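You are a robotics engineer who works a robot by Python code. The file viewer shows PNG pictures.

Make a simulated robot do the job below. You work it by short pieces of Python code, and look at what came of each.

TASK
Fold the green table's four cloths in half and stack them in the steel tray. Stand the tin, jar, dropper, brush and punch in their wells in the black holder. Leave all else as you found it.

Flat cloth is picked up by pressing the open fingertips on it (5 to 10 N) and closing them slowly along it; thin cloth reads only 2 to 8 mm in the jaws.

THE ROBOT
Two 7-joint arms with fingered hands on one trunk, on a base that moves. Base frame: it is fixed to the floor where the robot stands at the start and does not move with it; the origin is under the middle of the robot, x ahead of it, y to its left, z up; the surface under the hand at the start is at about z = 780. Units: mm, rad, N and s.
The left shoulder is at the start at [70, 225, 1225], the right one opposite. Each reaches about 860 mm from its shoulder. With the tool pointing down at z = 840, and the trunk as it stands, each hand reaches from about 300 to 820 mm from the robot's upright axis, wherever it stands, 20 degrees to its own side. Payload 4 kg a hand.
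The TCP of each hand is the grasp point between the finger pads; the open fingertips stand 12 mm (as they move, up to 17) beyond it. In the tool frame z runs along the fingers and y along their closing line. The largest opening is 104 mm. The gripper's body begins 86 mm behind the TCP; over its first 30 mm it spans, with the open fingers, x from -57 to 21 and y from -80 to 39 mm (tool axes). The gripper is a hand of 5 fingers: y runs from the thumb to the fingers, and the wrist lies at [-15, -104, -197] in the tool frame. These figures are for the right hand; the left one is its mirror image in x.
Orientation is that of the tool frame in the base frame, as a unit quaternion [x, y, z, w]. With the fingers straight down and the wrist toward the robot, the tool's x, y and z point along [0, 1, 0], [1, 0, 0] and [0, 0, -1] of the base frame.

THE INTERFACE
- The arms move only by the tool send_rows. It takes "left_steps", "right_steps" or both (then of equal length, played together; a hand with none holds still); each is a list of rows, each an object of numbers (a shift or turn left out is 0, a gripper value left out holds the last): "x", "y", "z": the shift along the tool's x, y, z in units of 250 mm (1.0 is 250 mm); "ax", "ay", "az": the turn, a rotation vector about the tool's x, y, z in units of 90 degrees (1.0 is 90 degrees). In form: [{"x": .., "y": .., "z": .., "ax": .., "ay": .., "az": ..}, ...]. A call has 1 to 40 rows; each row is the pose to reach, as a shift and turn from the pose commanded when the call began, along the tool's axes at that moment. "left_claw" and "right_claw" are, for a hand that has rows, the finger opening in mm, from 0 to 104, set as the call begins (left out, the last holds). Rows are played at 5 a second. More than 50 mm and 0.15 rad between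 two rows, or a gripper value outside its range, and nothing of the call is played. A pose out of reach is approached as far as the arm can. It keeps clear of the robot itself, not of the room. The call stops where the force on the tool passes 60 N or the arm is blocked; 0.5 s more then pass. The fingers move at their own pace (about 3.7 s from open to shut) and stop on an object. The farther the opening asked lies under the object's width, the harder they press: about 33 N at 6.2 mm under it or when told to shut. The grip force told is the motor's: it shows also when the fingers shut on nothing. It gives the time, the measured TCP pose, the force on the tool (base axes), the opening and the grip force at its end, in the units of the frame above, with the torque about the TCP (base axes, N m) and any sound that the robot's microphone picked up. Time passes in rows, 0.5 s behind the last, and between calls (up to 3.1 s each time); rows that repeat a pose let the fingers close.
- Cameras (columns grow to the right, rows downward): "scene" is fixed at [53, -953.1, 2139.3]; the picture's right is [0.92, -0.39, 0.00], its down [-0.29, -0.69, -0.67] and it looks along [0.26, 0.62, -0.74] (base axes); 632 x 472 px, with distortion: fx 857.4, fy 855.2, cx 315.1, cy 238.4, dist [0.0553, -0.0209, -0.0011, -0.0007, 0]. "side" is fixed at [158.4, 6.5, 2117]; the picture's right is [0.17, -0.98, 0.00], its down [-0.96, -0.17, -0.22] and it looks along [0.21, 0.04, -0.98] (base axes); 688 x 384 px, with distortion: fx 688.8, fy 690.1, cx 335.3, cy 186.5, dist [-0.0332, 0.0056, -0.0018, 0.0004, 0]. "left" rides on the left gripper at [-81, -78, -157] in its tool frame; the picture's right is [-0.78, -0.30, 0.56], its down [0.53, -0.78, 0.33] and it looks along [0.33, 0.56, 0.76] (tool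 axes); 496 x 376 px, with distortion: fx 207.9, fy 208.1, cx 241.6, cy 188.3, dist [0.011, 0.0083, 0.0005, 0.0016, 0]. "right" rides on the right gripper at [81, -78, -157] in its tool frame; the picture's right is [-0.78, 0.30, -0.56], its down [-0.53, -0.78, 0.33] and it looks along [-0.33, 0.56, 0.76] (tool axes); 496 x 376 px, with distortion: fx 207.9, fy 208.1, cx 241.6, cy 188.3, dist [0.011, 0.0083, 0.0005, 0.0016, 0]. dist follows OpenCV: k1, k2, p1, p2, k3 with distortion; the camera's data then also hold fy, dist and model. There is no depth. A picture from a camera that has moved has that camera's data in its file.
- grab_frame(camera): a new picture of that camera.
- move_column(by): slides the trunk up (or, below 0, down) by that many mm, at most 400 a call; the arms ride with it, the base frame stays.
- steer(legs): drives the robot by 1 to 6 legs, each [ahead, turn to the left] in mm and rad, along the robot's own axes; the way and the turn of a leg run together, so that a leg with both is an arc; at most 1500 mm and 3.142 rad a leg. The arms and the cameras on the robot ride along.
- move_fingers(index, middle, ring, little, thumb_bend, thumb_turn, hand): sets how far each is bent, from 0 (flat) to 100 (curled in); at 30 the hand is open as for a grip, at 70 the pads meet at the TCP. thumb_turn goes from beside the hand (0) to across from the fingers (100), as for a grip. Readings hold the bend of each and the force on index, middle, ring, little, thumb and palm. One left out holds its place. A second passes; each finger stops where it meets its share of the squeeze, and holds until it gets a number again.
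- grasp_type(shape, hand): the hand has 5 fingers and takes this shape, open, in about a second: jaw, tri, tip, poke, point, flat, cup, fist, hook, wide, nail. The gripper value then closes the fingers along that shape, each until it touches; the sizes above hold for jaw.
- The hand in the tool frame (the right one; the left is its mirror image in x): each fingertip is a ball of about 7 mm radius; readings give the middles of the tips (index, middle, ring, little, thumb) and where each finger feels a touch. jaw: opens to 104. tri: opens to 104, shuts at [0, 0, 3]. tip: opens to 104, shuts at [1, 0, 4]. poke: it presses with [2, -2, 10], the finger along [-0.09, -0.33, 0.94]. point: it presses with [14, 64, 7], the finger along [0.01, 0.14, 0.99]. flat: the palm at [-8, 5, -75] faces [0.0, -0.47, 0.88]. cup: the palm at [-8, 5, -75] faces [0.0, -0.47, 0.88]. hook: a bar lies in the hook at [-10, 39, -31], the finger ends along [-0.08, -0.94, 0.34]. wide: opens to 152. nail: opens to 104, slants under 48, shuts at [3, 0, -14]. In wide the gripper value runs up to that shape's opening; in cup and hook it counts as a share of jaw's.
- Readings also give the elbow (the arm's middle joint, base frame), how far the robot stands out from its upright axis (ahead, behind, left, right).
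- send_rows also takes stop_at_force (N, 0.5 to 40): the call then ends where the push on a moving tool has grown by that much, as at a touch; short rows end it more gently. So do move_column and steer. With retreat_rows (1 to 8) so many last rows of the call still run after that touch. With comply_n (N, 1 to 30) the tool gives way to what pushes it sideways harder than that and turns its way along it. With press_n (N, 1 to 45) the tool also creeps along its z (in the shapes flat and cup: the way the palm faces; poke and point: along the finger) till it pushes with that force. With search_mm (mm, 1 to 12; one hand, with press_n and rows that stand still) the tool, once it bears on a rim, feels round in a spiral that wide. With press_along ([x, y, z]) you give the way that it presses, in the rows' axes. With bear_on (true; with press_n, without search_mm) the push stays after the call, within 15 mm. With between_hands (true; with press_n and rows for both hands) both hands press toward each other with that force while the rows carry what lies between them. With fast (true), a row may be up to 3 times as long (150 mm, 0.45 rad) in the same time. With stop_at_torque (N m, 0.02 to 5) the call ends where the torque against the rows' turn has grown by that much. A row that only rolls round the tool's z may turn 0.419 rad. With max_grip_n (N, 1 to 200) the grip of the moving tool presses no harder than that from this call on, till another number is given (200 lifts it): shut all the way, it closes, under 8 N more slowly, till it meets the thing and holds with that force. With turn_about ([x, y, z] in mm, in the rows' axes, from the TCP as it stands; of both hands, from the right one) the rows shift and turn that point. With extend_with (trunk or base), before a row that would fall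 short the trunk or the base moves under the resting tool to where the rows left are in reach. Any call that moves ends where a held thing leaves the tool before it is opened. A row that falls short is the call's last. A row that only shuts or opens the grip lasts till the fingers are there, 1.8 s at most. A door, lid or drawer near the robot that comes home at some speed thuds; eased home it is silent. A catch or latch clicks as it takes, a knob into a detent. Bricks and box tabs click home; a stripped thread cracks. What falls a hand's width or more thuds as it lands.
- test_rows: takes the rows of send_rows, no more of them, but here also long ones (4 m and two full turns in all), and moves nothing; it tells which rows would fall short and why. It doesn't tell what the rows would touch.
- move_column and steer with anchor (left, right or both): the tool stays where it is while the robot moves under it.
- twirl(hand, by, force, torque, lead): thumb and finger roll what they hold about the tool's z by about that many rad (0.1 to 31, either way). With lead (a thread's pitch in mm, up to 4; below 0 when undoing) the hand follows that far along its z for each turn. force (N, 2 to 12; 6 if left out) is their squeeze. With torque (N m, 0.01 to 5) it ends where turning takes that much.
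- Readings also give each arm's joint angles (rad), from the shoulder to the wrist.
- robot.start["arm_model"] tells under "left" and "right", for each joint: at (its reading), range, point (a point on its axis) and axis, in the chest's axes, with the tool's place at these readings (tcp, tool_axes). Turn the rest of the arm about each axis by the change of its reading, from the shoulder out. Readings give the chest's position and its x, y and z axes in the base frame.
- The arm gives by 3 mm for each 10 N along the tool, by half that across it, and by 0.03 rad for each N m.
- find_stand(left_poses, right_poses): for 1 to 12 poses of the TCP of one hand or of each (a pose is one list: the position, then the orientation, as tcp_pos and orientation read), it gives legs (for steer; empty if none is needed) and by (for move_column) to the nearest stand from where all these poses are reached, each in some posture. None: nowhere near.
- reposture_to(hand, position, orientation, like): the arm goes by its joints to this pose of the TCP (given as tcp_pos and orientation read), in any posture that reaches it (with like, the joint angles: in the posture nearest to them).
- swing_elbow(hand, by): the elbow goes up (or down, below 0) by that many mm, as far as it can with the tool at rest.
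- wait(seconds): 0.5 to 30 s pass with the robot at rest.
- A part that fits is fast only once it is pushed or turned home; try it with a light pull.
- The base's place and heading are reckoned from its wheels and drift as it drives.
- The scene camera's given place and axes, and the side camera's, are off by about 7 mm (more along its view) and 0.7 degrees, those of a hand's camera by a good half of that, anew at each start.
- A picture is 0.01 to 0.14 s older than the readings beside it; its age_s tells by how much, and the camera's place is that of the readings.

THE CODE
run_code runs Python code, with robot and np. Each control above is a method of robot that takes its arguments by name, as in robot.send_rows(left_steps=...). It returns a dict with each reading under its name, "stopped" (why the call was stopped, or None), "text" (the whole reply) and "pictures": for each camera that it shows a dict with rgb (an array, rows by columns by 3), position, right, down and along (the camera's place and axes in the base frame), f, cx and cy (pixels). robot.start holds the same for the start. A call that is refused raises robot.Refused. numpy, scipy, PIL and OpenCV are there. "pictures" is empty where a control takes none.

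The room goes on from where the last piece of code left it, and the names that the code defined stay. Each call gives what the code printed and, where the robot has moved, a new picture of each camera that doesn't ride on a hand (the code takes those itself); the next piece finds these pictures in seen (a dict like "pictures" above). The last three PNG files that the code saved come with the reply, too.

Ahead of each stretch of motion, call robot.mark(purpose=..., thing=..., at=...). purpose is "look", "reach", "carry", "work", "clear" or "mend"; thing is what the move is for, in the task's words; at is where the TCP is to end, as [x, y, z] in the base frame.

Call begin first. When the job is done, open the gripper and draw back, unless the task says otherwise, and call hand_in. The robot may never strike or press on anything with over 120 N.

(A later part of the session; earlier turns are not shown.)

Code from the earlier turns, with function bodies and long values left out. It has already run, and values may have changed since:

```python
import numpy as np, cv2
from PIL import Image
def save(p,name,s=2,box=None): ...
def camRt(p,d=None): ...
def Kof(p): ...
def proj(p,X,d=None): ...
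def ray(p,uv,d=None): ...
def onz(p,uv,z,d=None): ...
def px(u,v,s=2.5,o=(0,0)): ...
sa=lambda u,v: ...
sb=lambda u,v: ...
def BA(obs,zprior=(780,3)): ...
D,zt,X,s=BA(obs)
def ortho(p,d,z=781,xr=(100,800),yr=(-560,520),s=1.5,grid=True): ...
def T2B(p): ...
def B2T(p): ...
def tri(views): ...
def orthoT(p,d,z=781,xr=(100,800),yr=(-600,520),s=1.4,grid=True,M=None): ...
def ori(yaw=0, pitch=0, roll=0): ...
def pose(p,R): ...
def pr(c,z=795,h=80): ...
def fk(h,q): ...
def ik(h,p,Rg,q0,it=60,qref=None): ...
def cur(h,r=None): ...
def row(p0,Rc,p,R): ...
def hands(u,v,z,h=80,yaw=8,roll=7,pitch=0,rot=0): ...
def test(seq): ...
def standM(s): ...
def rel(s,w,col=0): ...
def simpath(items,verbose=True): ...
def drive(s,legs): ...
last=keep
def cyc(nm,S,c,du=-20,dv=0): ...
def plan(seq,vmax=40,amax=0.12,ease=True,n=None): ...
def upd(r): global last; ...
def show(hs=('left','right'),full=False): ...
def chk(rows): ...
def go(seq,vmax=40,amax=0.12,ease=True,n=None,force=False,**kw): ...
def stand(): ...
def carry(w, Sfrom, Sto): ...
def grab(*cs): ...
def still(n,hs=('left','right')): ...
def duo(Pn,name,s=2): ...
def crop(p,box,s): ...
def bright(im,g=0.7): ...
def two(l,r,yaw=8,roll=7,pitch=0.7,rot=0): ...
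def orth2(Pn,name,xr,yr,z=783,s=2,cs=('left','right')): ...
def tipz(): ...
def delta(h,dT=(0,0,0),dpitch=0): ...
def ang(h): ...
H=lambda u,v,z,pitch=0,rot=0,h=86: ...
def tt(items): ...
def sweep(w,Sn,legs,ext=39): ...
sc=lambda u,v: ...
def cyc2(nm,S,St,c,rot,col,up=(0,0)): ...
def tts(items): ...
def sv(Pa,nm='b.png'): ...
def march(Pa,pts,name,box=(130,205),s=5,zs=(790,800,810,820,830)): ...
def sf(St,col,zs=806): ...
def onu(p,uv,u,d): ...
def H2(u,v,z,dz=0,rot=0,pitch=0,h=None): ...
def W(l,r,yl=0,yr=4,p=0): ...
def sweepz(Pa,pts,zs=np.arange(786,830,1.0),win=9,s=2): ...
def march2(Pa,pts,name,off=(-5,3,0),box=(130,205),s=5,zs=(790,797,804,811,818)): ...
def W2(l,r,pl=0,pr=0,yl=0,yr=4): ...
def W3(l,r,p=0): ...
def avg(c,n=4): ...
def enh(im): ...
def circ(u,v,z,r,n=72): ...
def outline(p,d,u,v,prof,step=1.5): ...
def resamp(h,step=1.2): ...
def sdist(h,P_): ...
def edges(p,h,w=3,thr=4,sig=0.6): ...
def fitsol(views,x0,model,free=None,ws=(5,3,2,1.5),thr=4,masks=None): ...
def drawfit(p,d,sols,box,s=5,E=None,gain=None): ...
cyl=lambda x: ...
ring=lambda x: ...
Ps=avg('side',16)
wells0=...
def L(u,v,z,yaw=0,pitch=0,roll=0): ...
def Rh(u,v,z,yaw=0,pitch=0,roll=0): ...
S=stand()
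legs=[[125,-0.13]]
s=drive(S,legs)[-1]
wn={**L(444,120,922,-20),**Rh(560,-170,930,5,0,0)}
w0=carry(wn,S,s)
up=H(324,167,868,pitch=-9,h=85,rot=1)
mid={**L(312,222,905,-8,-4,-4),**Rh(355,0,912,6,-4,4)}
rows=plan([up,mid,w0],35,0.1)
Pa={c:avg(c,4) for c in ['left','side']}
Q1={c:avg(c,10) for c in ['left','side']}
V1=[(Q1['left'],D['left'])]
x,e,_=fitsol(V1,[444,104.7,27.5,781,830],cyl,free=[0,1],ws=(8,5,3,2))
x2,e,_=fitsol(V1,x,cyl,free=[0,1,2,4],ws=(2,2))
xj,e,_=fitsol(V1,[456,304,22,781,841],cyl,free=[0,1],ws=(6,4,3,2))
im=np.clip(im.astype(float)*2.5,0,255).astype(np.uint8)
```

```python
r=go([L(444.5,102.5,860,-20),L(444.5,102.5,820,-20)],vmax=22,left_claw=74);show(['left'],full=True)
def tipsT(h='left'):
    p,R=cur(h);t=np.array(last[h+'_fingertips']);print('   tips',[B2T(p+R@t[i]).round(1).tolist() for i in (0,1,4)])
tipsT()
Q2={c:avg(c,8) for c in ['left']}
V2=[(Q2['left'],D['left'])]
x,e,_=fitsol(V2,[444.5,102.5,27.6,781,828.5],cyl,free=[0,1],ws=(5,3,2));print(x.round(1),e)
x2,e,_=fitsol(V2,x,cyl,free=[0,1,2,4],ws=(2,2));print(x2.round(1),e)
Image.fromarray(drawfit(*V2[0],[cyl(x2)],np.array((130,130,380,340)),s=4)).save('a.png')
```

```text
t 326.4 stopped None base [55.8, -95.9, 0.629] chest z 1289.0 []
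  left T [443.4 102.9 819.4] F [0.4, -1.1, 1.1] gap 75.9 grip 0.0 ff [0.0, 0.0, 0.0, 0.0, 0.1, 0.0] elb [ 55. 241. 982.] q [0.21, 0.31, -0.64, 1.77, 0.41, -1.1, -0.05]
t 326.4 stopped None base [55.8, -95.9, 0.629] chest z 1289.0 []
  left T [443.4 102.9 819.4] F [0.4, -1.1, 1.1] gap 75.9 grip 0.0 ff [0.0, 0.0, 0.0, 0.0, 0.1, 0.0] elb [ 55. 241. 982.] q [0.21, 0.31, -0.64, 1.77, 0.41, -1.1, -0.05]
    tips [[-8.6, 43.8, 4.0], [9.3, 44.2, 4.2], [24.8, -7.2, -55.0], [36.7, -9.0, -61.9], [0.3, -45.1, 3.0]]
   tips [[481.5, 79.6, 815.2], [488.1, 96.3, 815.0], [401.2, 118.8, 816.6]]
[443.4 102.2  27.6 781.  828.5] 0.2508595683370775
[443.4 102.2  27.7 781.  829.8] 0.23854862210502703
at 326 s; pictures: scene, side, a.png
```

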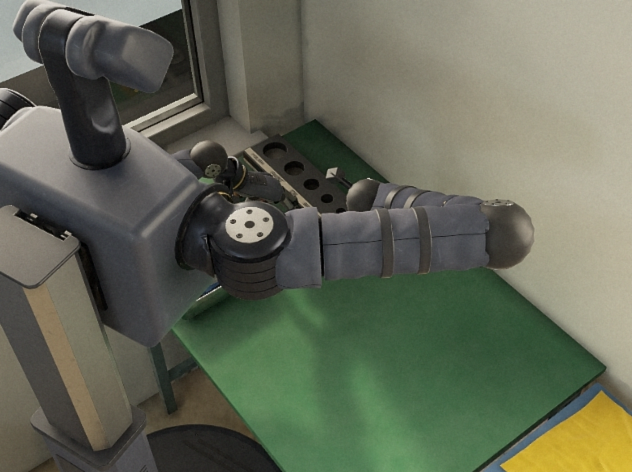

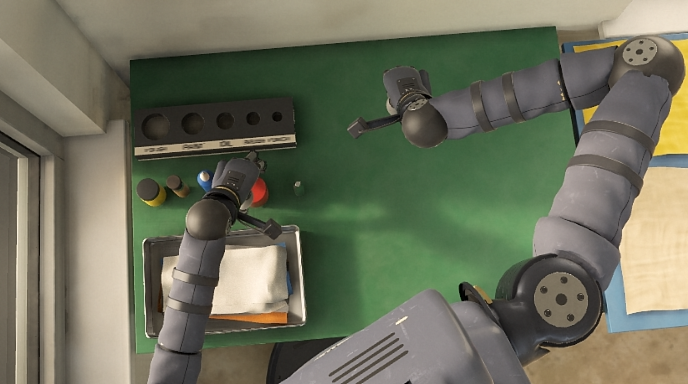

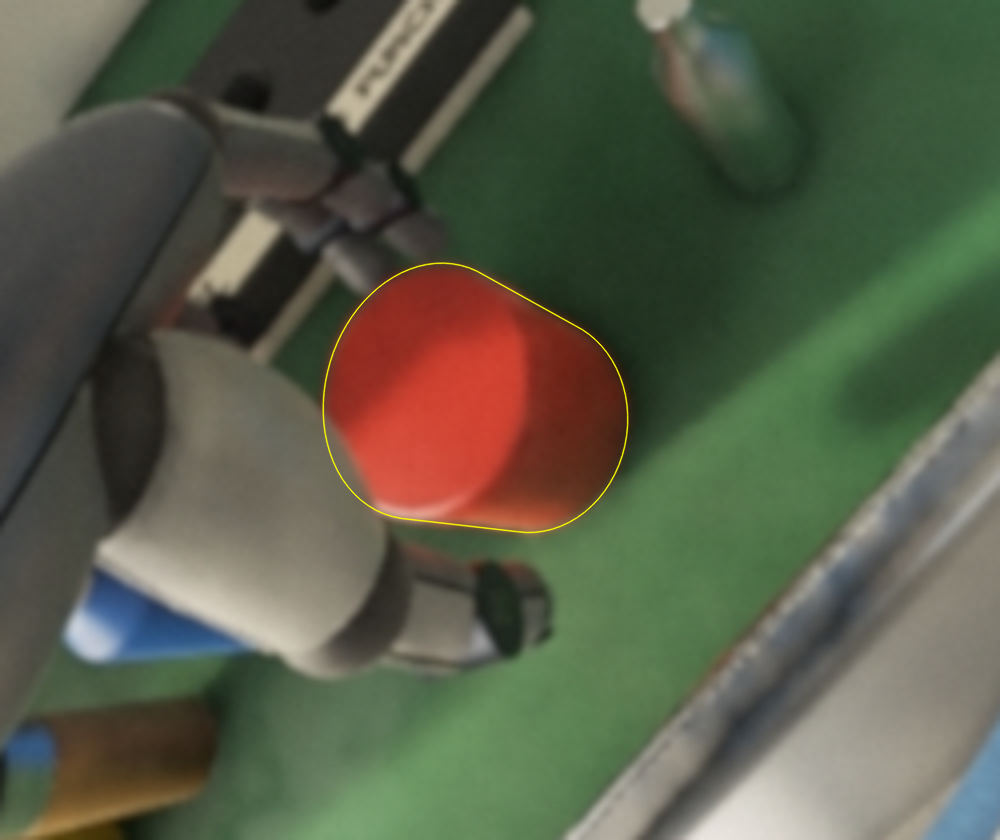

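```python
Lh=('left',)
r=upd(robot.send_rows(**still(6,Lh),left_claw=44,max_grip_n=12));show(['left'],full=True);tipsT()
Q3={c:avg(c,8) for c in ['left']}
V3=[(Q3['left'],D['left'])]
x3,e,_=fitsol(V3,x2,cyl,free=[0,1],ws=(4,3,2));print(x3.round(1),e)
Image.fromarray(drawfit(*V3[0],[cyl(x3)],np.array((130,130,380,340)),s=4)).save('a.png')
```

```text
t 328.9 stopped None base [55.8, -95.9, 0.629] chest z 1289.0 []
  left T [443.8 103.1 819.6] F [-0.9, 0.4, 1.1] gap 45.9 grip 10.5 ff [5.1, 4.5, 0.0, 0.1, 10.2, 0.0] elb [ 55. 240. 981.] q [0.21, 0.31, -0.64, 1.77, 0.4, -1.1, -0.04]
    tips [[-9.6, 30.1, 3.9], [8.6, 28.2, 4.0], [25.3, -5.3, -65.7], [36.8, -5.7, -69.7], [-0.2, -32.6, 2.6]]
   tips [[468.8, 83.9, 815.6], [473.2, 101.6, 815.5], [413.0, 114.0, 817.1]]
[442.8 103.   27.7 781.  829.8] 0.25588640126290846
at 329 s; pictures: scene, side, a.png
```

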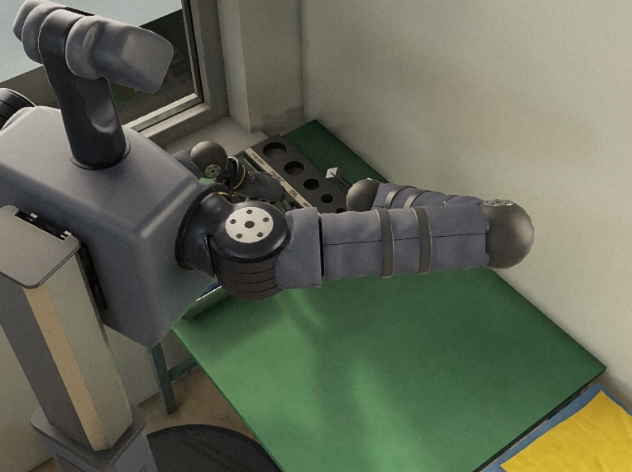

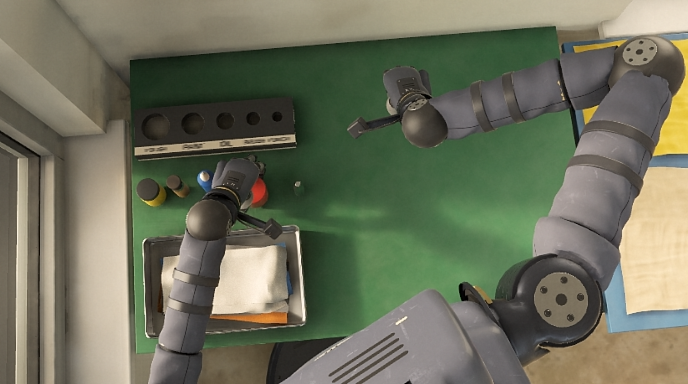

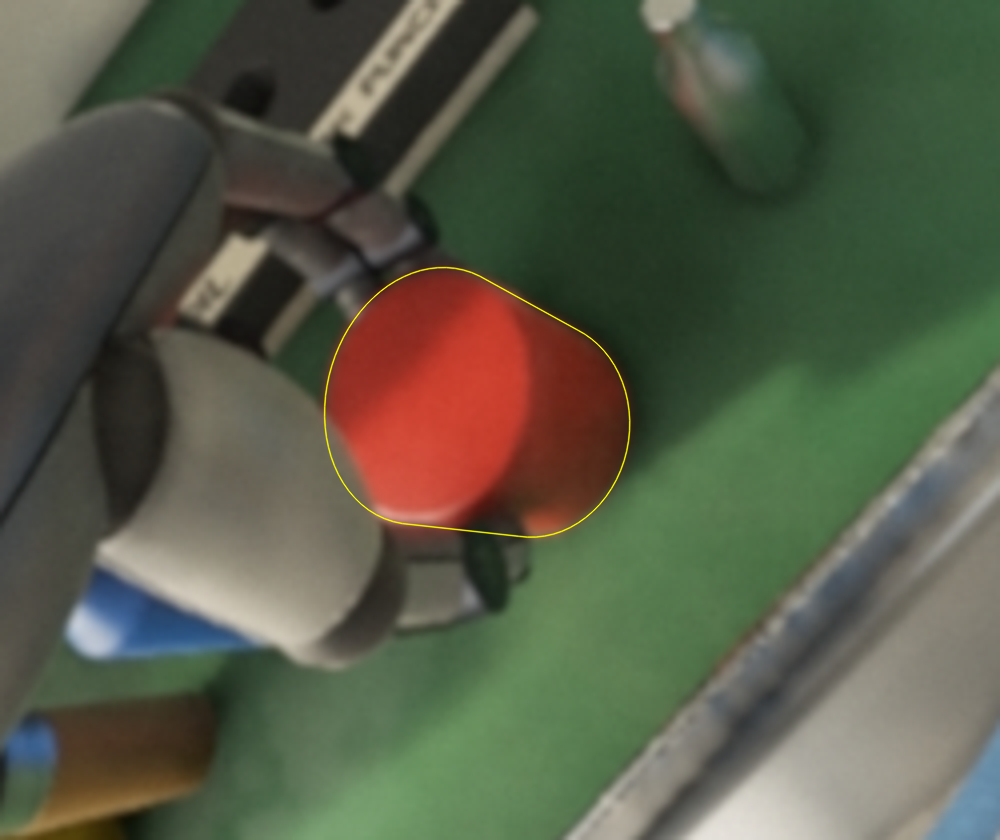

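```python
robot.mark(purpose='carry',thing='tin',at=[float(x) for x in T2B([595.5,289,824])])
r=go([L(445,103,848,-20),L(485,104,868,-20),L(560,135,872,-20),L(593,220,872,-20),L(595.7,289,862,-20)],vmax=28);show(['left'],full=True)
Q4={c:avg(c,10) for c in ['left','side']}
V4=[(Q4['left'],D['left'])]
p=B2T(last['left_tcp_pos']);dz=p[2]-819.6
x4,e,_=fitsol(V4,[p[0]-1,p[1],27.7,781+dz,829.8+dz],cyl,free=[0,1],ws=(4,3,2));print(x4.round(1),e)
Image.fromarray(drawfit(*V4[0],[cyl(x4),ring([594.7,288.7,28.5,806.5]),ring([595.2,214.4,23,806.5]),ring([594.2,148.9,18,806.5]),ring([594.8,93.6,14,806.5])],np.array((170,60,460,320)),s=4,gain=1.8)).save('a.png')
```

```text
t 332.6 stopped None base [55.8, -95.9, 0.629] chest z 1289.1 []
  left T [596.5 287.9 863.1] F [1.8, 0.0, -2.0] gap 45.5 grip 9.4 ff [5.2, 4.6, 0.1, 0.0, 9.4, 0.1] elb [ 196.  292. 1070.] q [0.76, 0.3, -0.55, 1.0, 0.89, -1.02, -0.55]
t 332.6 stopped None base [55.8, -95.9, 0.629] chest z 1289.1 []
  left T [596.5 287.9 863.1] F [1.8, 0.0, -2.0] gap 45.5 grip 9.4 ff [5.2, 4.6, 0.1, 0.0, 9.4, 0.1] elb [ 196.  292. 1070.] q [0.76, 0.3, -0.55, 1.0, 0.89, -1.02, -0.55]
    tips [[-9.6, 30.1, 3.9], [8.3, 27.6, 4.2], [24.6, -4.3, -66.4], [36.8, -5.7, -69.7], [1.3, -33.6, 2.9]]
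[595.3 287.6  27.7 824.5 873.3] 0.24897577174423513
at 333 s; pictures: scene, side, a.png
```

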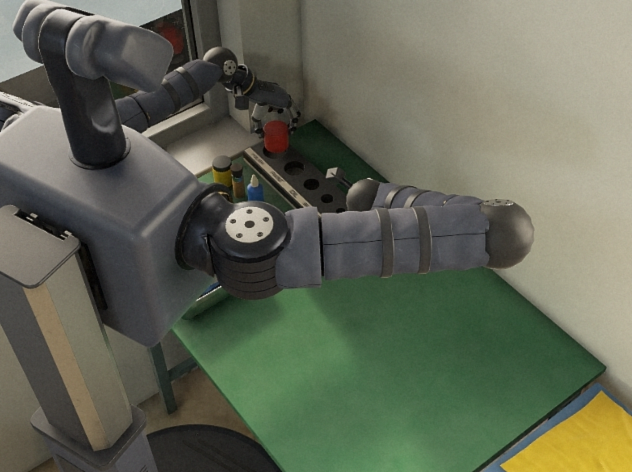

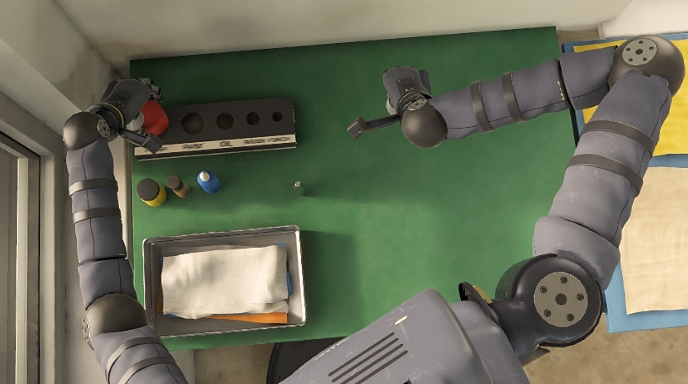

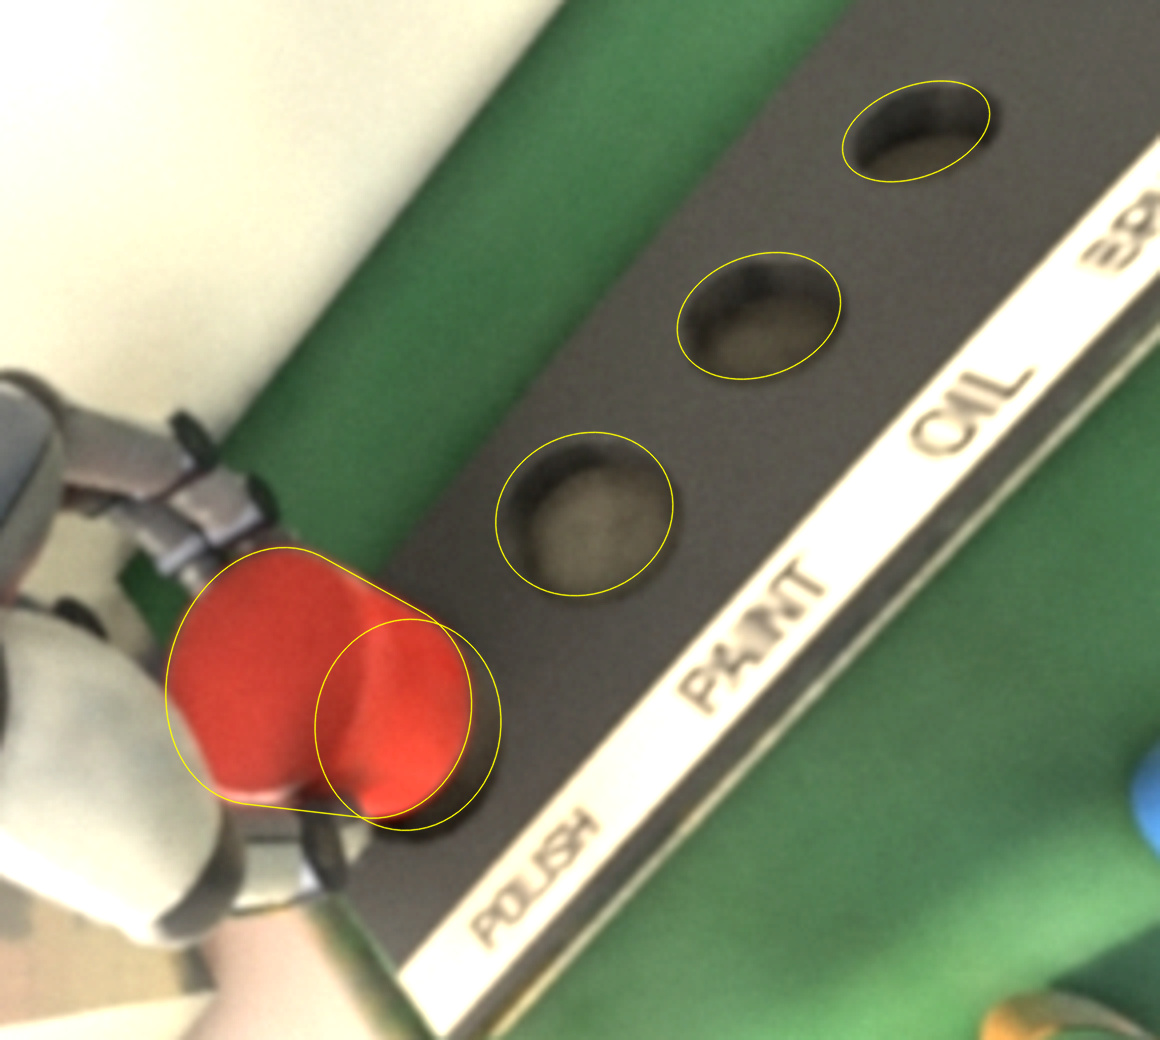

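```python
def orw(p,d,z=806.5,xr=(545,645),yr=(60,335),s=5,gain=2.5,rings=()):
    im=orthoT(p,d,z=z,xr=xr,yr=yr,s=s,grid=False);im=np.clip(im.astype(float)*gain,0,255).astype(np.uint8)
    for (u,v,r_) in rings:
        for a in np.arange(0,360,12):
            cv2.circle(im,(int(round((yr[1]-v-r_*np.sin(np.radians(a)))*s*16)),int(round((xr[1]-u-r_*np.cos(np.radians(a)))*s*16))),14,(255,255,0),-1,cv2.LINE_AA,4)
    return im
# side camera: precise wells
wf={}
for k,(u,v,r_) in wells0.items():
    x,e,E=fitsol([(Ps,D['side'])],[u,v,r_,806.5],ring,free=[0,1,2],ws=(1.5,1.2),thr=2);wf[k]=x;print('side',k,x.round(1),round(e,2),len(E[0]))
for k in ['jar','dropper','brush']:
    u,v,r_=wells0[k]
    x,e,E=fitsol(V4,[u-1,v,r_,806.5],ring,free=[0,1,2],ws=(2.5,2),thr=1.2);print('left',k,x.round(1),round(e,2),len(E[0]))
Image.fromarray(np.vstack([orw(Q4['left'],D['left'],rings=[(w[0]-1.2,w[1],w[2]) for w in wf.values()]),orw(Ps,D['side'],rings=[w[:3] for w in wf.values()])])).save('a.png')
```

```text
side tin [594.4 288.9  28.2 806.5] 0.07 70
side jar [594.5 214.8  22.8 806.5] 0.08 53
side dropper [594.8 150.   17.8 806.5] 0.03 46
side brush [594.8  93.9  13.8 806.5] 0.07 36
side punch [594.9  45.6  10.2 806.5] 0.08 27
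left jar [591.4 215.3  23.1 806.5] 0.19 104
left dropper [591.9 150.   18.  806.5] 0.19 96
left brush [592.2  93.7  13.9 806.5] 0.21 82
at 333 s; pictures: a.png
```

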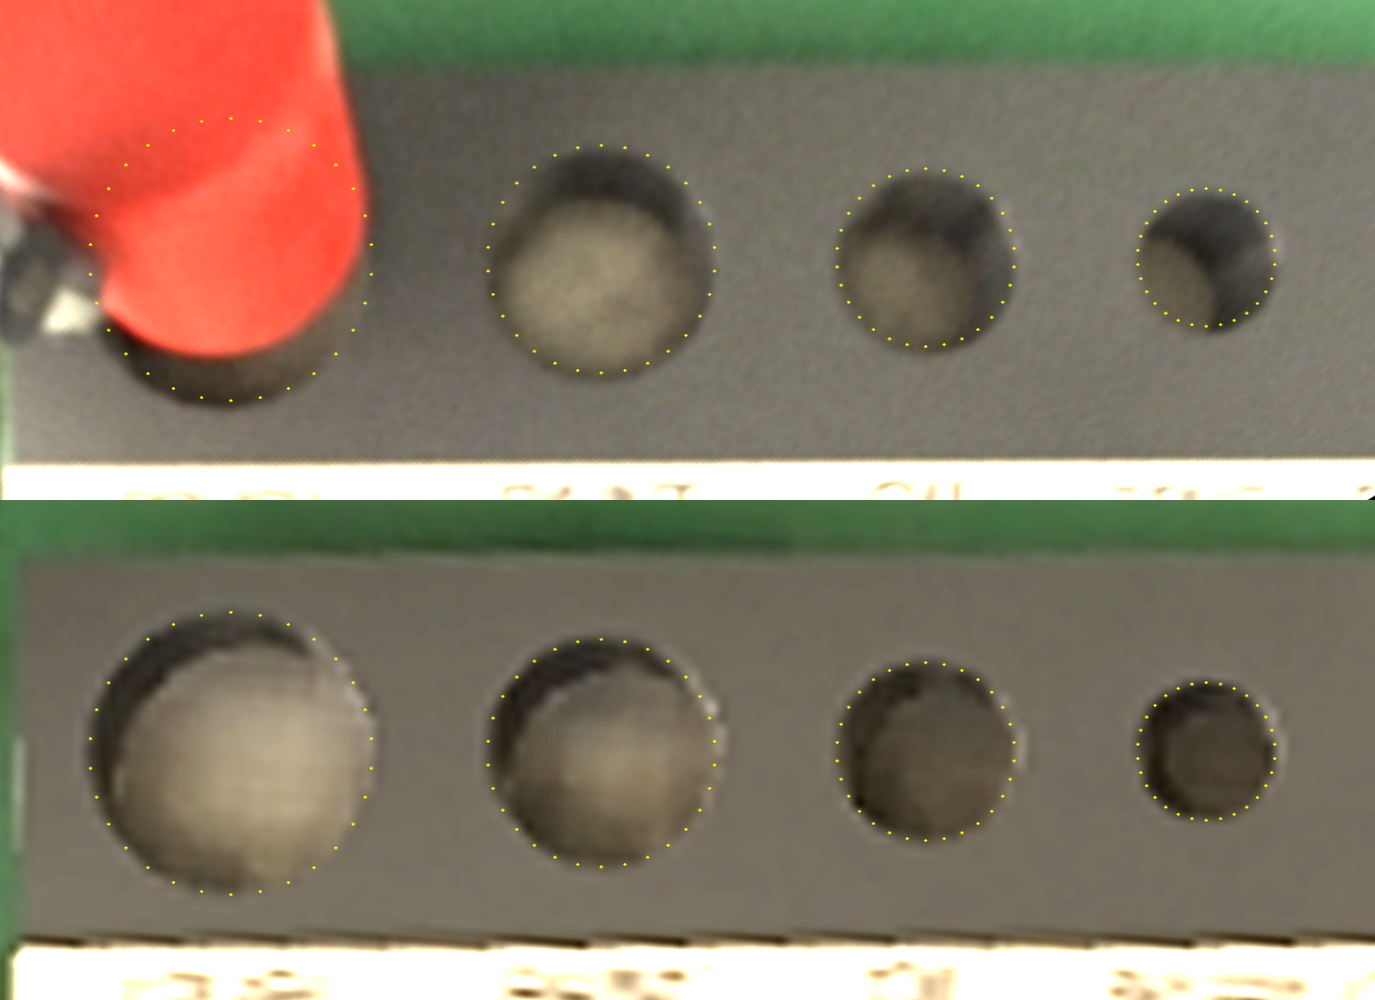

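```python
r=go([{'left':delta('left',(-4.1,2.0,-12.5))}],n=3,ease=False)
Q5={c:avg(c,10) for c in ['left']}
V5=[(Q5['left'],D['left'])]
p=B2T(last['left_tcp_pos']);dz=p[2]-819.6
x5,e,_=fitsol(V5,[p[0]-1,p[1],27.7,781+dz,829.8+dz],cyl,free=[0,1],ws=(4,3,2));print(x5.round(1),e)
for k in ['jar','dropper','brush']:
    u,v,r_=wf[k][:3]
    x,e,E=fitsol(V5,[u-3,v,r_,806.5],ring,free=[0,1,2],ws=(2.5,2),thr=1.2);print('left',k,x.round(1),round(e,2),len(E[0]))
Image.fromarray(orw(Q5['left'],D['left'],xr=(545,645),yr=(180,335),s=8,rings=[(591.2,289.8,28.5),(591.4,215.3,23)])).save('a.png')
```

```text
t 333.6 stopped None base [55.8, -95.9, 0.629] chest z 1289.1 []
  left T [592.5 290.3 850.5] F [0.8, -1.0, -0.5] gap 45.5 grip 8.5 ff [5.0, 4.3, 0.0, 0.0, 9.0, 0.0] elb [ 192.  291. 1067.] q [0.74, 0.3, -0.54, 0.98, 0.9, -1.0, -0.57]
[591.2 289.6  27.7 811.9 860.7] 0.246246972640048
left jar [591.6 215.4  23.3 806.5] 0.24 106
left dropper [591.8 149.8  18.  806.5] 0.22 99
left brush [592.1  93.5  14.  806.5] 0.21 85
at 334 s; pictures: scene, side, a.png
```

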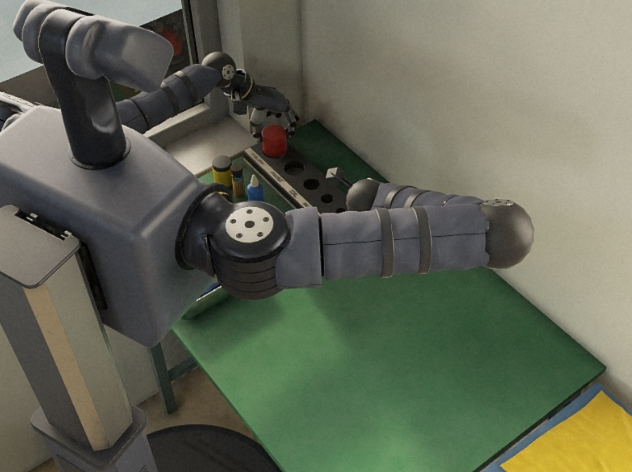

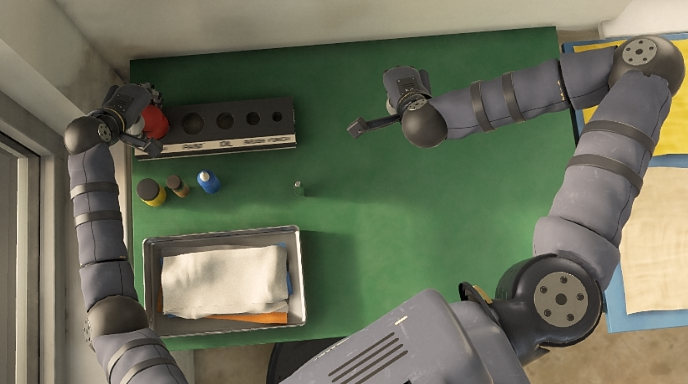

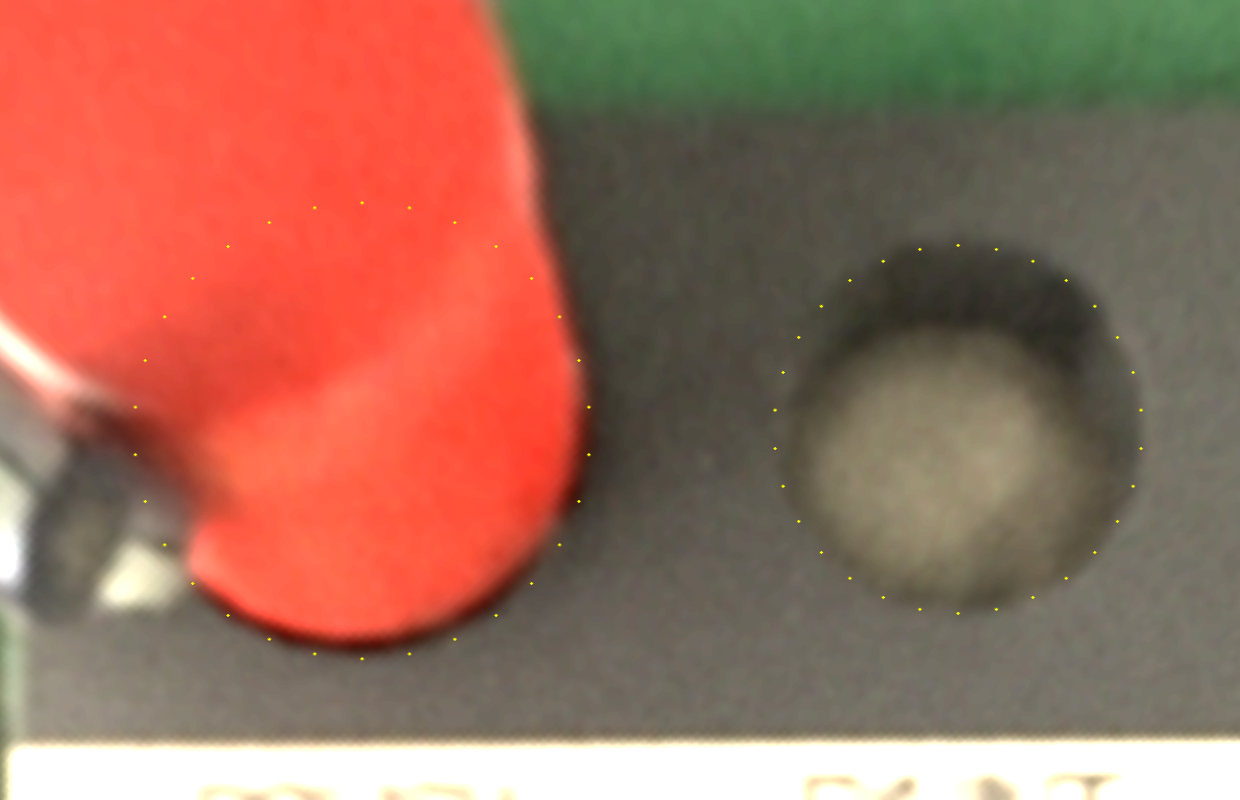

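```python
r=go([{'left':delta('left',(0.3,0,-5))},{'left':delta('left',(0.3,0,-27))}],n=7,ease=False,stop_at_force=6);show(['left'],full=True)
Q6={c:avg(c,6) for c in ['left']}
save(Q6['left'],'a.png',4,(170,130,400,330))
print(r['text'][:600])
```

```text
t 335.5 stopped None base [55.8, -95.9, 0.629] chest z 1289.2 []
  left T [593.2 289.7 826.6] F [-1.0, 0.2, 4.2] gap 45.9 grip 9.6 ff [4.3, 4.5, 0.1, 0.0, 9.5, 0.1] elb [ 196.  283. 1064.] q [0.74, 0.27, -0.54, 0.89, 0.91, -0.94, -0.64]
t 335.5 stopped None base [55.8, -95.9, 0.629] chest z 1289.2 []
  left T [593.2 289.7 826.6] F [-1.0, 0.2, 4.2] gap 45.9 grip 9.6 ff [4.3, 4.5, 0.1, 0.0, 9.5, 0.1] elb [ 196.  283. 1064.] q [0.74, 0.27, -0.54, 0.89, 0.91, -0.94, -0.64]
    tips [[-8.6, 28.4, 4.8], [8.3, 27.6, 4.2], [24.6, -4.3, -66.4], [36.8, -5.7, -69.7], [0.5, -33.9, 3.0]]
clock: 335.5
left_tcp_pos: [497.6, 433.8, 826.6]
left_orientation: [0.738, 0.675, 0.004, 0.0]
left_wrist_force: [-1.0, 0.2, 4.2]
left_moment: [0.23, -0.12, -0.23]
left_finger_gap: 45.9
left_grip_force: 9.6
left_shape: tri
left_bend: [53.0, 54.0, 100.0, 100.0, 53.0, 100.0]
left_finger forces: [4.3, 4.5, 0.1, 0.0, 9.5, 0.1]
left_fingertips: [[-8.6, 28.4, 4.8], [8.3, 27.6, 4.2], [24.6, -4.3, -66.4], [36.8, -5.7, -69.7], [0.5, -33.9, 3.0]]
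left_touch: [[-7.3, 24.3, 4.2], [7.6, 22.9, 4.2], -, -, [0.3, -29.6, 2.0]]
left_joint angles: [0.74, 0.274, -0.539, 0.892, 0.911, -0.935, -0.635]
left_elbow: [1
at 336 s; pictures: scene, side, a.png
```

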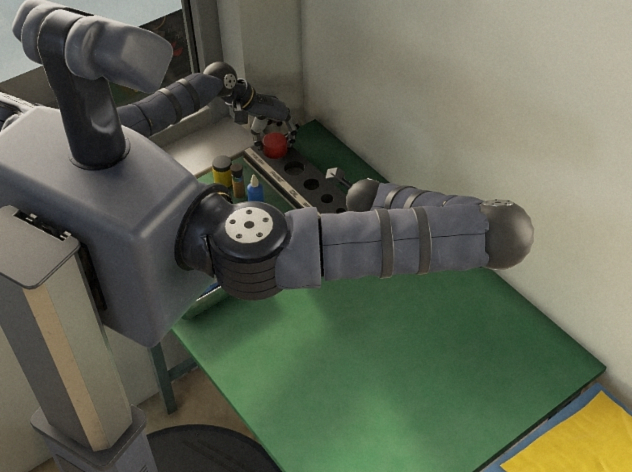

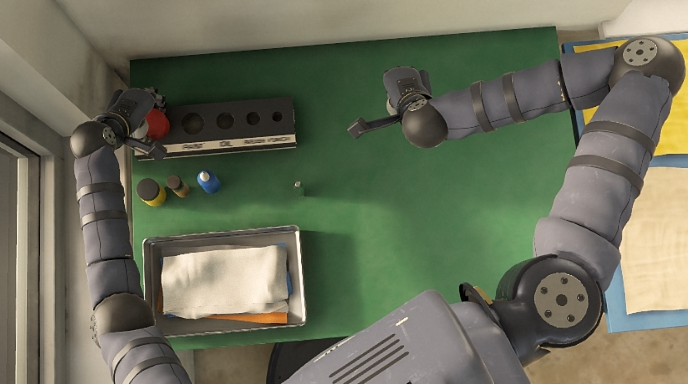

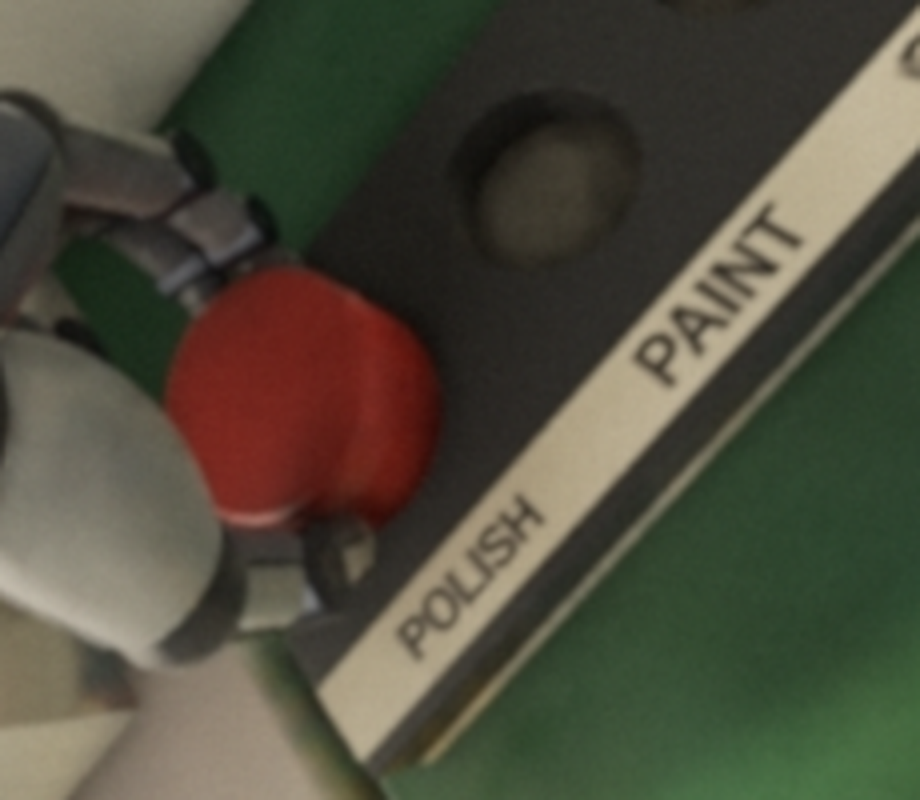

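```python
robot.mark(purpose='clear',thing='tin',at=[float(x) for x in T2B([592,290,870])])
r=upd(robot.send_rows(**still(3,Lh),left_claw=64));show(['left'])
robot.mark(purpose='reach',thing='jar',at=[float(x) for x in T2B([456,300,824])])
r=go([L(593,290,856,-20),L(560,293,880,-20),L(490,299,884,-20),L(456.5,300.5,872,-20)],vmax=28);tipsT()
Q7={c:avg(c,8) for c in ['left','side']}
V7=[(Q7['left'],D['left'])]
xj,e,_=fitsol(V7,[456,300,22,781,841],cyl,free=[0,1],ws=(6,4,3,2));print(xj.round(1),e)
xj2,e,_=fitsol(V7,xj,cyl,free=[0,1,2,4],ws=(2,2));print(xj2.round(1),e)
Image.fromarray(drawfit(*V7[0],[cyl(xj2)],np.array((150,100,400,340)),s=4,gain=1.3)).save('a.png')
```

```text
t 338.3 stopped None base [55.8, -95.9, 0.629] chest z 1289.1 []
  left T [594.  289.6 827. ] F [1.4, 0.1, 1.4] gap 64.4 grip 0.0 ff [0.0, 0.0, 0.0, 0.1, 0.0, 0.0] elb [ 196.  283. 1064.] q [0.74, 0.27, -0.54, 0.89, 0.91, -0.94, -0.64]
t 340.6 stopped None base [55.8, -95.9, 0.629] chest z 1289.1 []
  left T [455.3 300.8 868.9] F [2.5, 0.8, 1.6] gap 64.4 grip 0.1 ff [0.1, 0.1, 0.0, 0.0, 0.0, 0.0] elb [  52.  340. 1040.] q [0.36, 0.62, -0.43, 1.61, 0.94, -1.09, -0.39]
   tips [[488.8, 279.6, 865.2], [495.0, 295.6, 865.4], [418.2, 314.3, 866.2]]
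[456.3 301.1  22.  781.  841. ] 0.31675909016635584
[457.1 301.1  22.5 781.  837.2] 0.21187232485289545
at 341 s; pictures: scene, side, a.png
```

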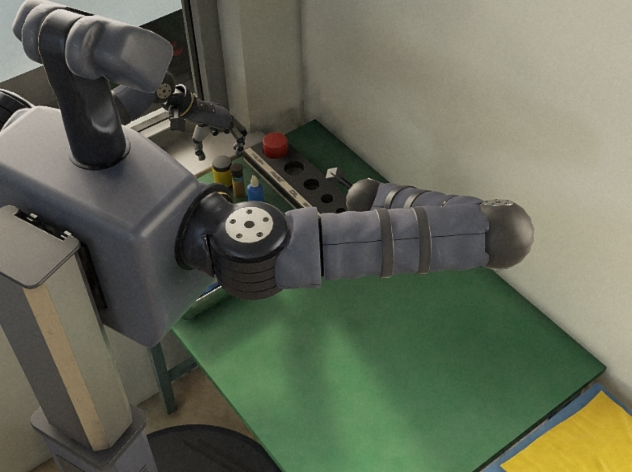

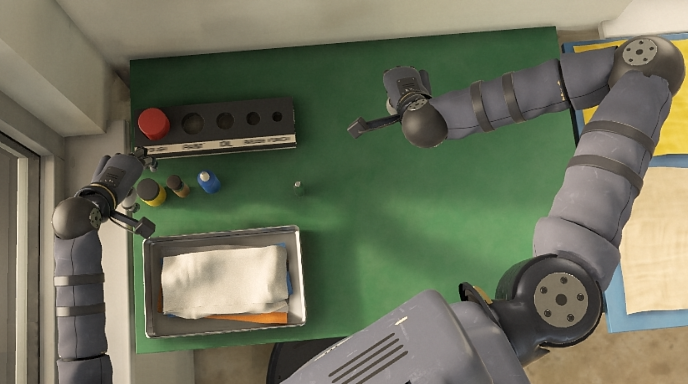

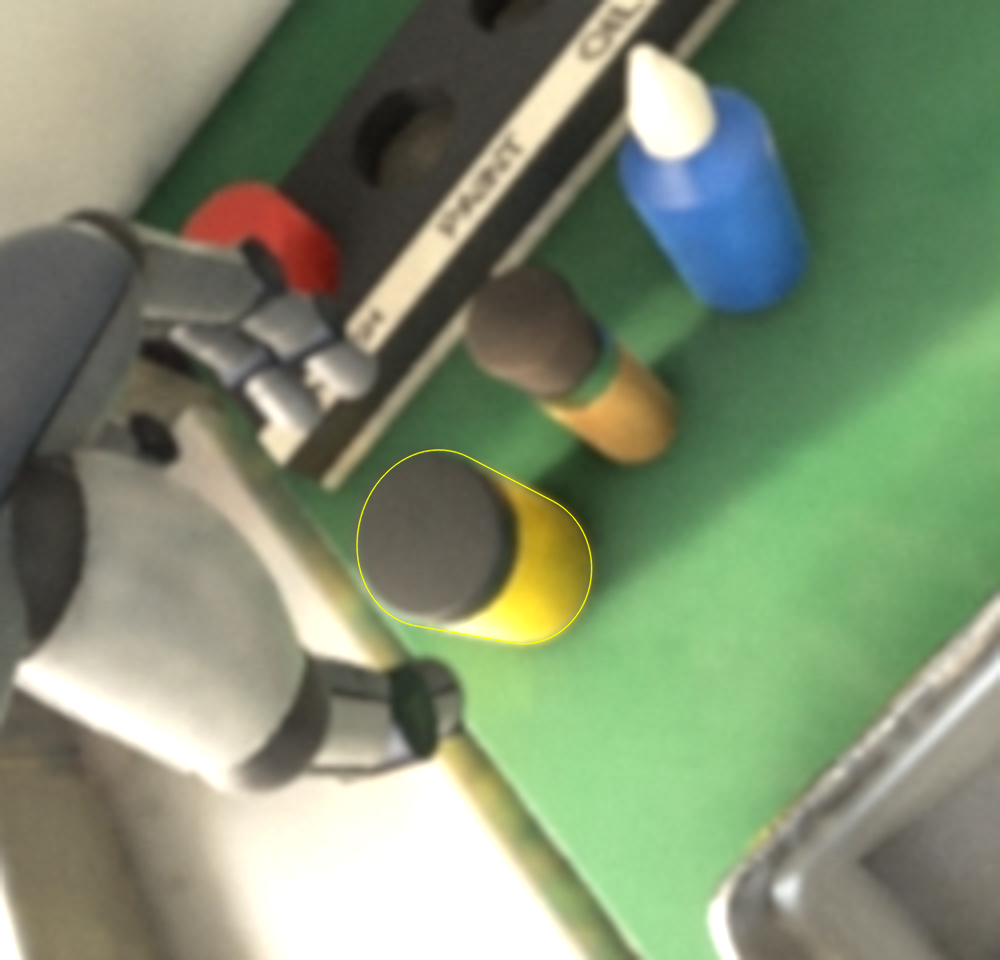

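```python
r=go([L(457.3,301,850,-20),L(457.3,301,824,-20)],vmax=18);tipsT()
r=upd(robot.send_rows(**still(6,Lh),left_claw=33,max_grip_n=12));show(['left'],full=True);tipsT()
zp=B2T(last['left_tcp_pos'])[2]
Q8={c:avg(c,8) for c in ['left']}
V8=[(Q8['left'],D['left'])]
jarm=lambda x:(x[0],x[1],[(x[2],x[3]),(x[2],x[3]+46),(x[2]-1.5,x[4])])
xj,e,_=fitsol(V8,[456.5,301,22.2,781,840],jarm,free=[0,1],ws=(4,3,2));print(xj.round(1),e)
xj2,e,_=fitsol(V8,xj,jarm,free=[0,1,2,4],ws=(2,2));print(xj2.round(1),e)
Image.fromarray(drawfit(*V8[0],[jarm(xj2)],np.array((150,120,380,330)),s=4,gain=1.3)).save('a.png')
```

```text
t 341.9 stopped None base [55.8, -95.9, 0.629] chest z 1289.1 []
  left T [457.  301.  824.2] F [1.6, 1.0, 1.0] gap 64.4 grip 0.1 ff [0.0, 0.1, 0.1, 0.0, 0.0, 0.0] elb [  55.  329. 1031.] q [0.35, 0.58, -0.46, 1.5, 0.93, -1.01, -0.46]
   tips [[490.4, 279.7, 820.1], [496.7, 295.6, 820.3], [419.9, 314.6, 821.9]]
t 343.9 stopped None base [55.8, -95.9, 0.629] chest z 1289.1 []
  left T [457.  301.  824.3] F [1.5, 1.1, 1.1] gap 37.6 grip 11.7 ff [6.1, 5.1, 0.0, 0.0, 11.2, 0.1] elb [  55.  329. 1031.] q [0.35, 0.58, -0.45, 1.5, 0.92, -1.01, -0.46]
    tips [[-9.1, 25.5, 3.9], [9.5, 24.3, 2.9], [24.9, -6.1, -64.2], [35.3, -6.8, -69.0], [0.3, -27.4, 2.9]]
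   tips [[477.8, 283.7, 820.3], [483.1, 301.6, 821.3], [431.4, 310.8, 821.5]]
[457.1 301.   22.2 781.  840. ] 0.265632720910073
[457.1 301.6  22.7 781.  839.9] 0.181501840077617
at 344 s; pictures: scene, side, a.png
```

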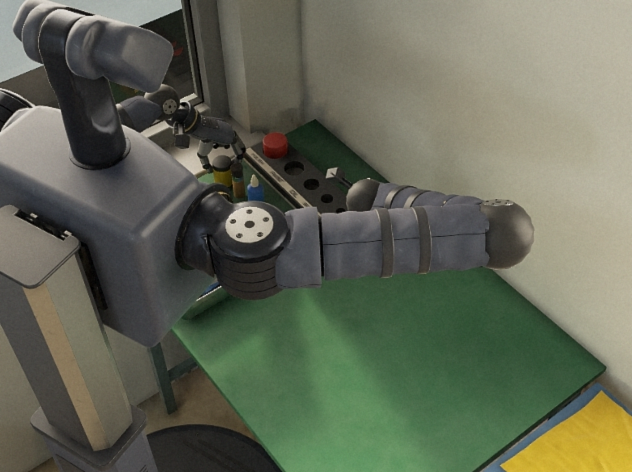

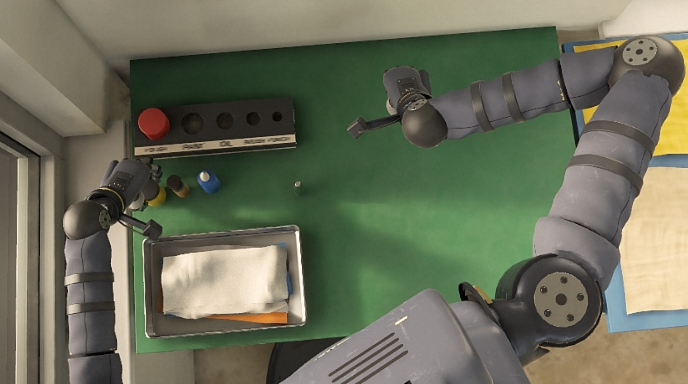

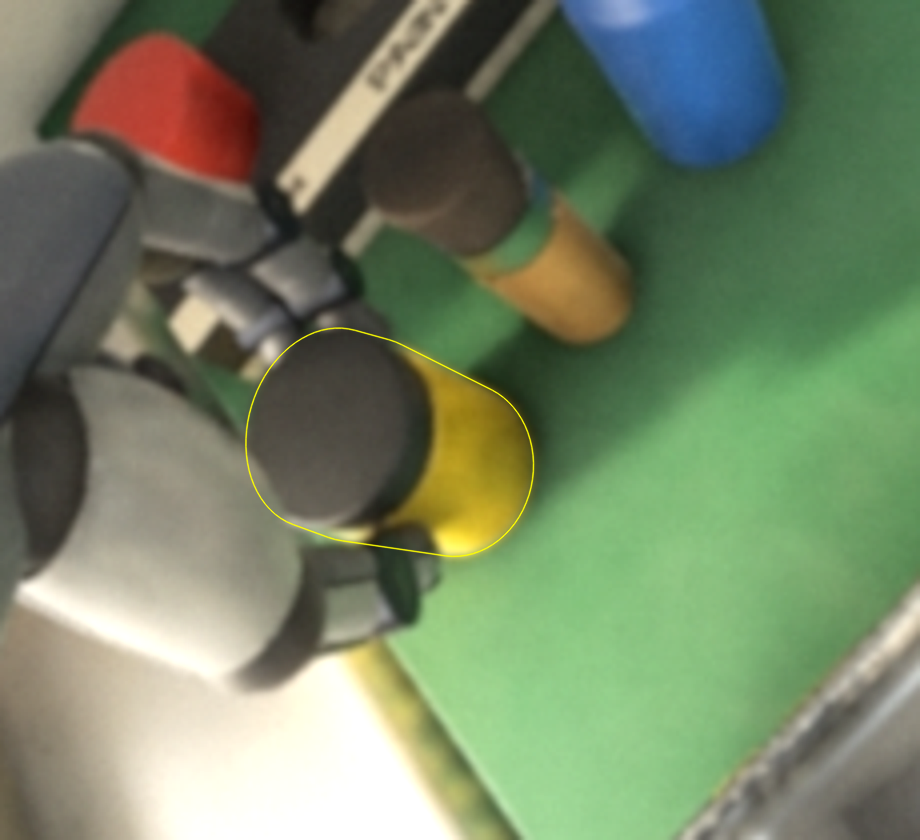

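```python
robot.mark(purpose='carry',thing='jar',at=[float(x) for x in T2B([591.5,215,831])])
r=go([L(459,301.5,858,-20),L(490,298,884,-20),L(545,258,888,-20),L(585,220,876,-20),L(591.2,215,857,-20)],vmax=26);show(['left'],full=True)
def look(model,x0,zpick,wells,box=(170,90,430,330),free=[0,1]):
    Q=avg('left',10);Vv=[(Q,D['left'])];p=B2T(last['left_tcp_pos']);dz=p[2]-zpick
    x=np.array(x0,float);x[0]+=p[0];x[1]+=p[1];x[3]+=dz;x[4]+=dz
    x,e,_=fitsol(Vv,x,model,free=free,ws=(3,2,2));print('item',x.round(1),round(e,2),'offset',(x[:2]-p[:2]).round(1))
    out={}
    for k in wells:
        u,v,r_=wf[k][:3]
        w,e,E=fitsol(Vv,[u-2.8,v,r_,806.5],ring,free=[0,1,2],ws=(2.5,2),thr=1.2);print('  well',k,w.round(1),round(e,2),len(E[0]));out[k]=w
    Image.fromarray(drawfit(*Vv[0],[model(x)]+[ring(w) for w in out.values()],np.array(box),s=4,gain=1.6)).save('a.png')
    return Q,x,out
Q9,x,o=look(jarm,[0.1,0.3,22.4,781,840],824.3,['dropper','brush','punch'])
Image.fromarray(orw(Q9,D['left'],xr=(545,645),yr=(110,265),s=8,rings=[(591.5,215.3,23),(591.9,150,18)])).save('b.png')
```

```text
t 346.7 stopped None base [55.8, -95.9, 0.629] chest z 1289.1 []
  left T [591.1 214.8 856.9] F [-1.7, 1.3, -0.4] gap 37.6 grip 11.8 ff [6.2, 5.1, 0.0, 0.0, 11.2, 0.0] elb [ 189.  270. 1049.] q [0.68, 0.25, -0.6, 1.16, 0.75, -1.03, -0.35]
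t 346.7 stopped None base [55.8, -95.9, 0.629] chest z 1289.1 []
  left T [591.1 214.8 856.9] F [-1.7, 1.3, -0.4] gap 37.6 grip 11.8 ff [6.2, 5.1, 0.0, 0.0, 11.2, 0.0] elb [ 189.  270. 1049.] q [0.68, 0.25, -0.6, 1.16, 0.75, -1.03, -0.35]
    tips [[-9.1, 25.5, 3.9], [9.5, 24.3, 2.9], [24.6, -5.5, -65.0], [37.2, -6.2, -70.1], [0.3, -27.4, 2.9]]
item [590.6 214.9  22.4 813.6 872.6] 0.25 offset [-0.5  0.1]
  well dropper [591.8 150.5  18.  806.5] 0.08 75
  well brush [592.   94.2  14.  806.5] 0.25 73
  well punch [592.2  45.3  10.3 806.5] 0.18 58
at 347 s; pictures: scene, side, a.png, b.png
```

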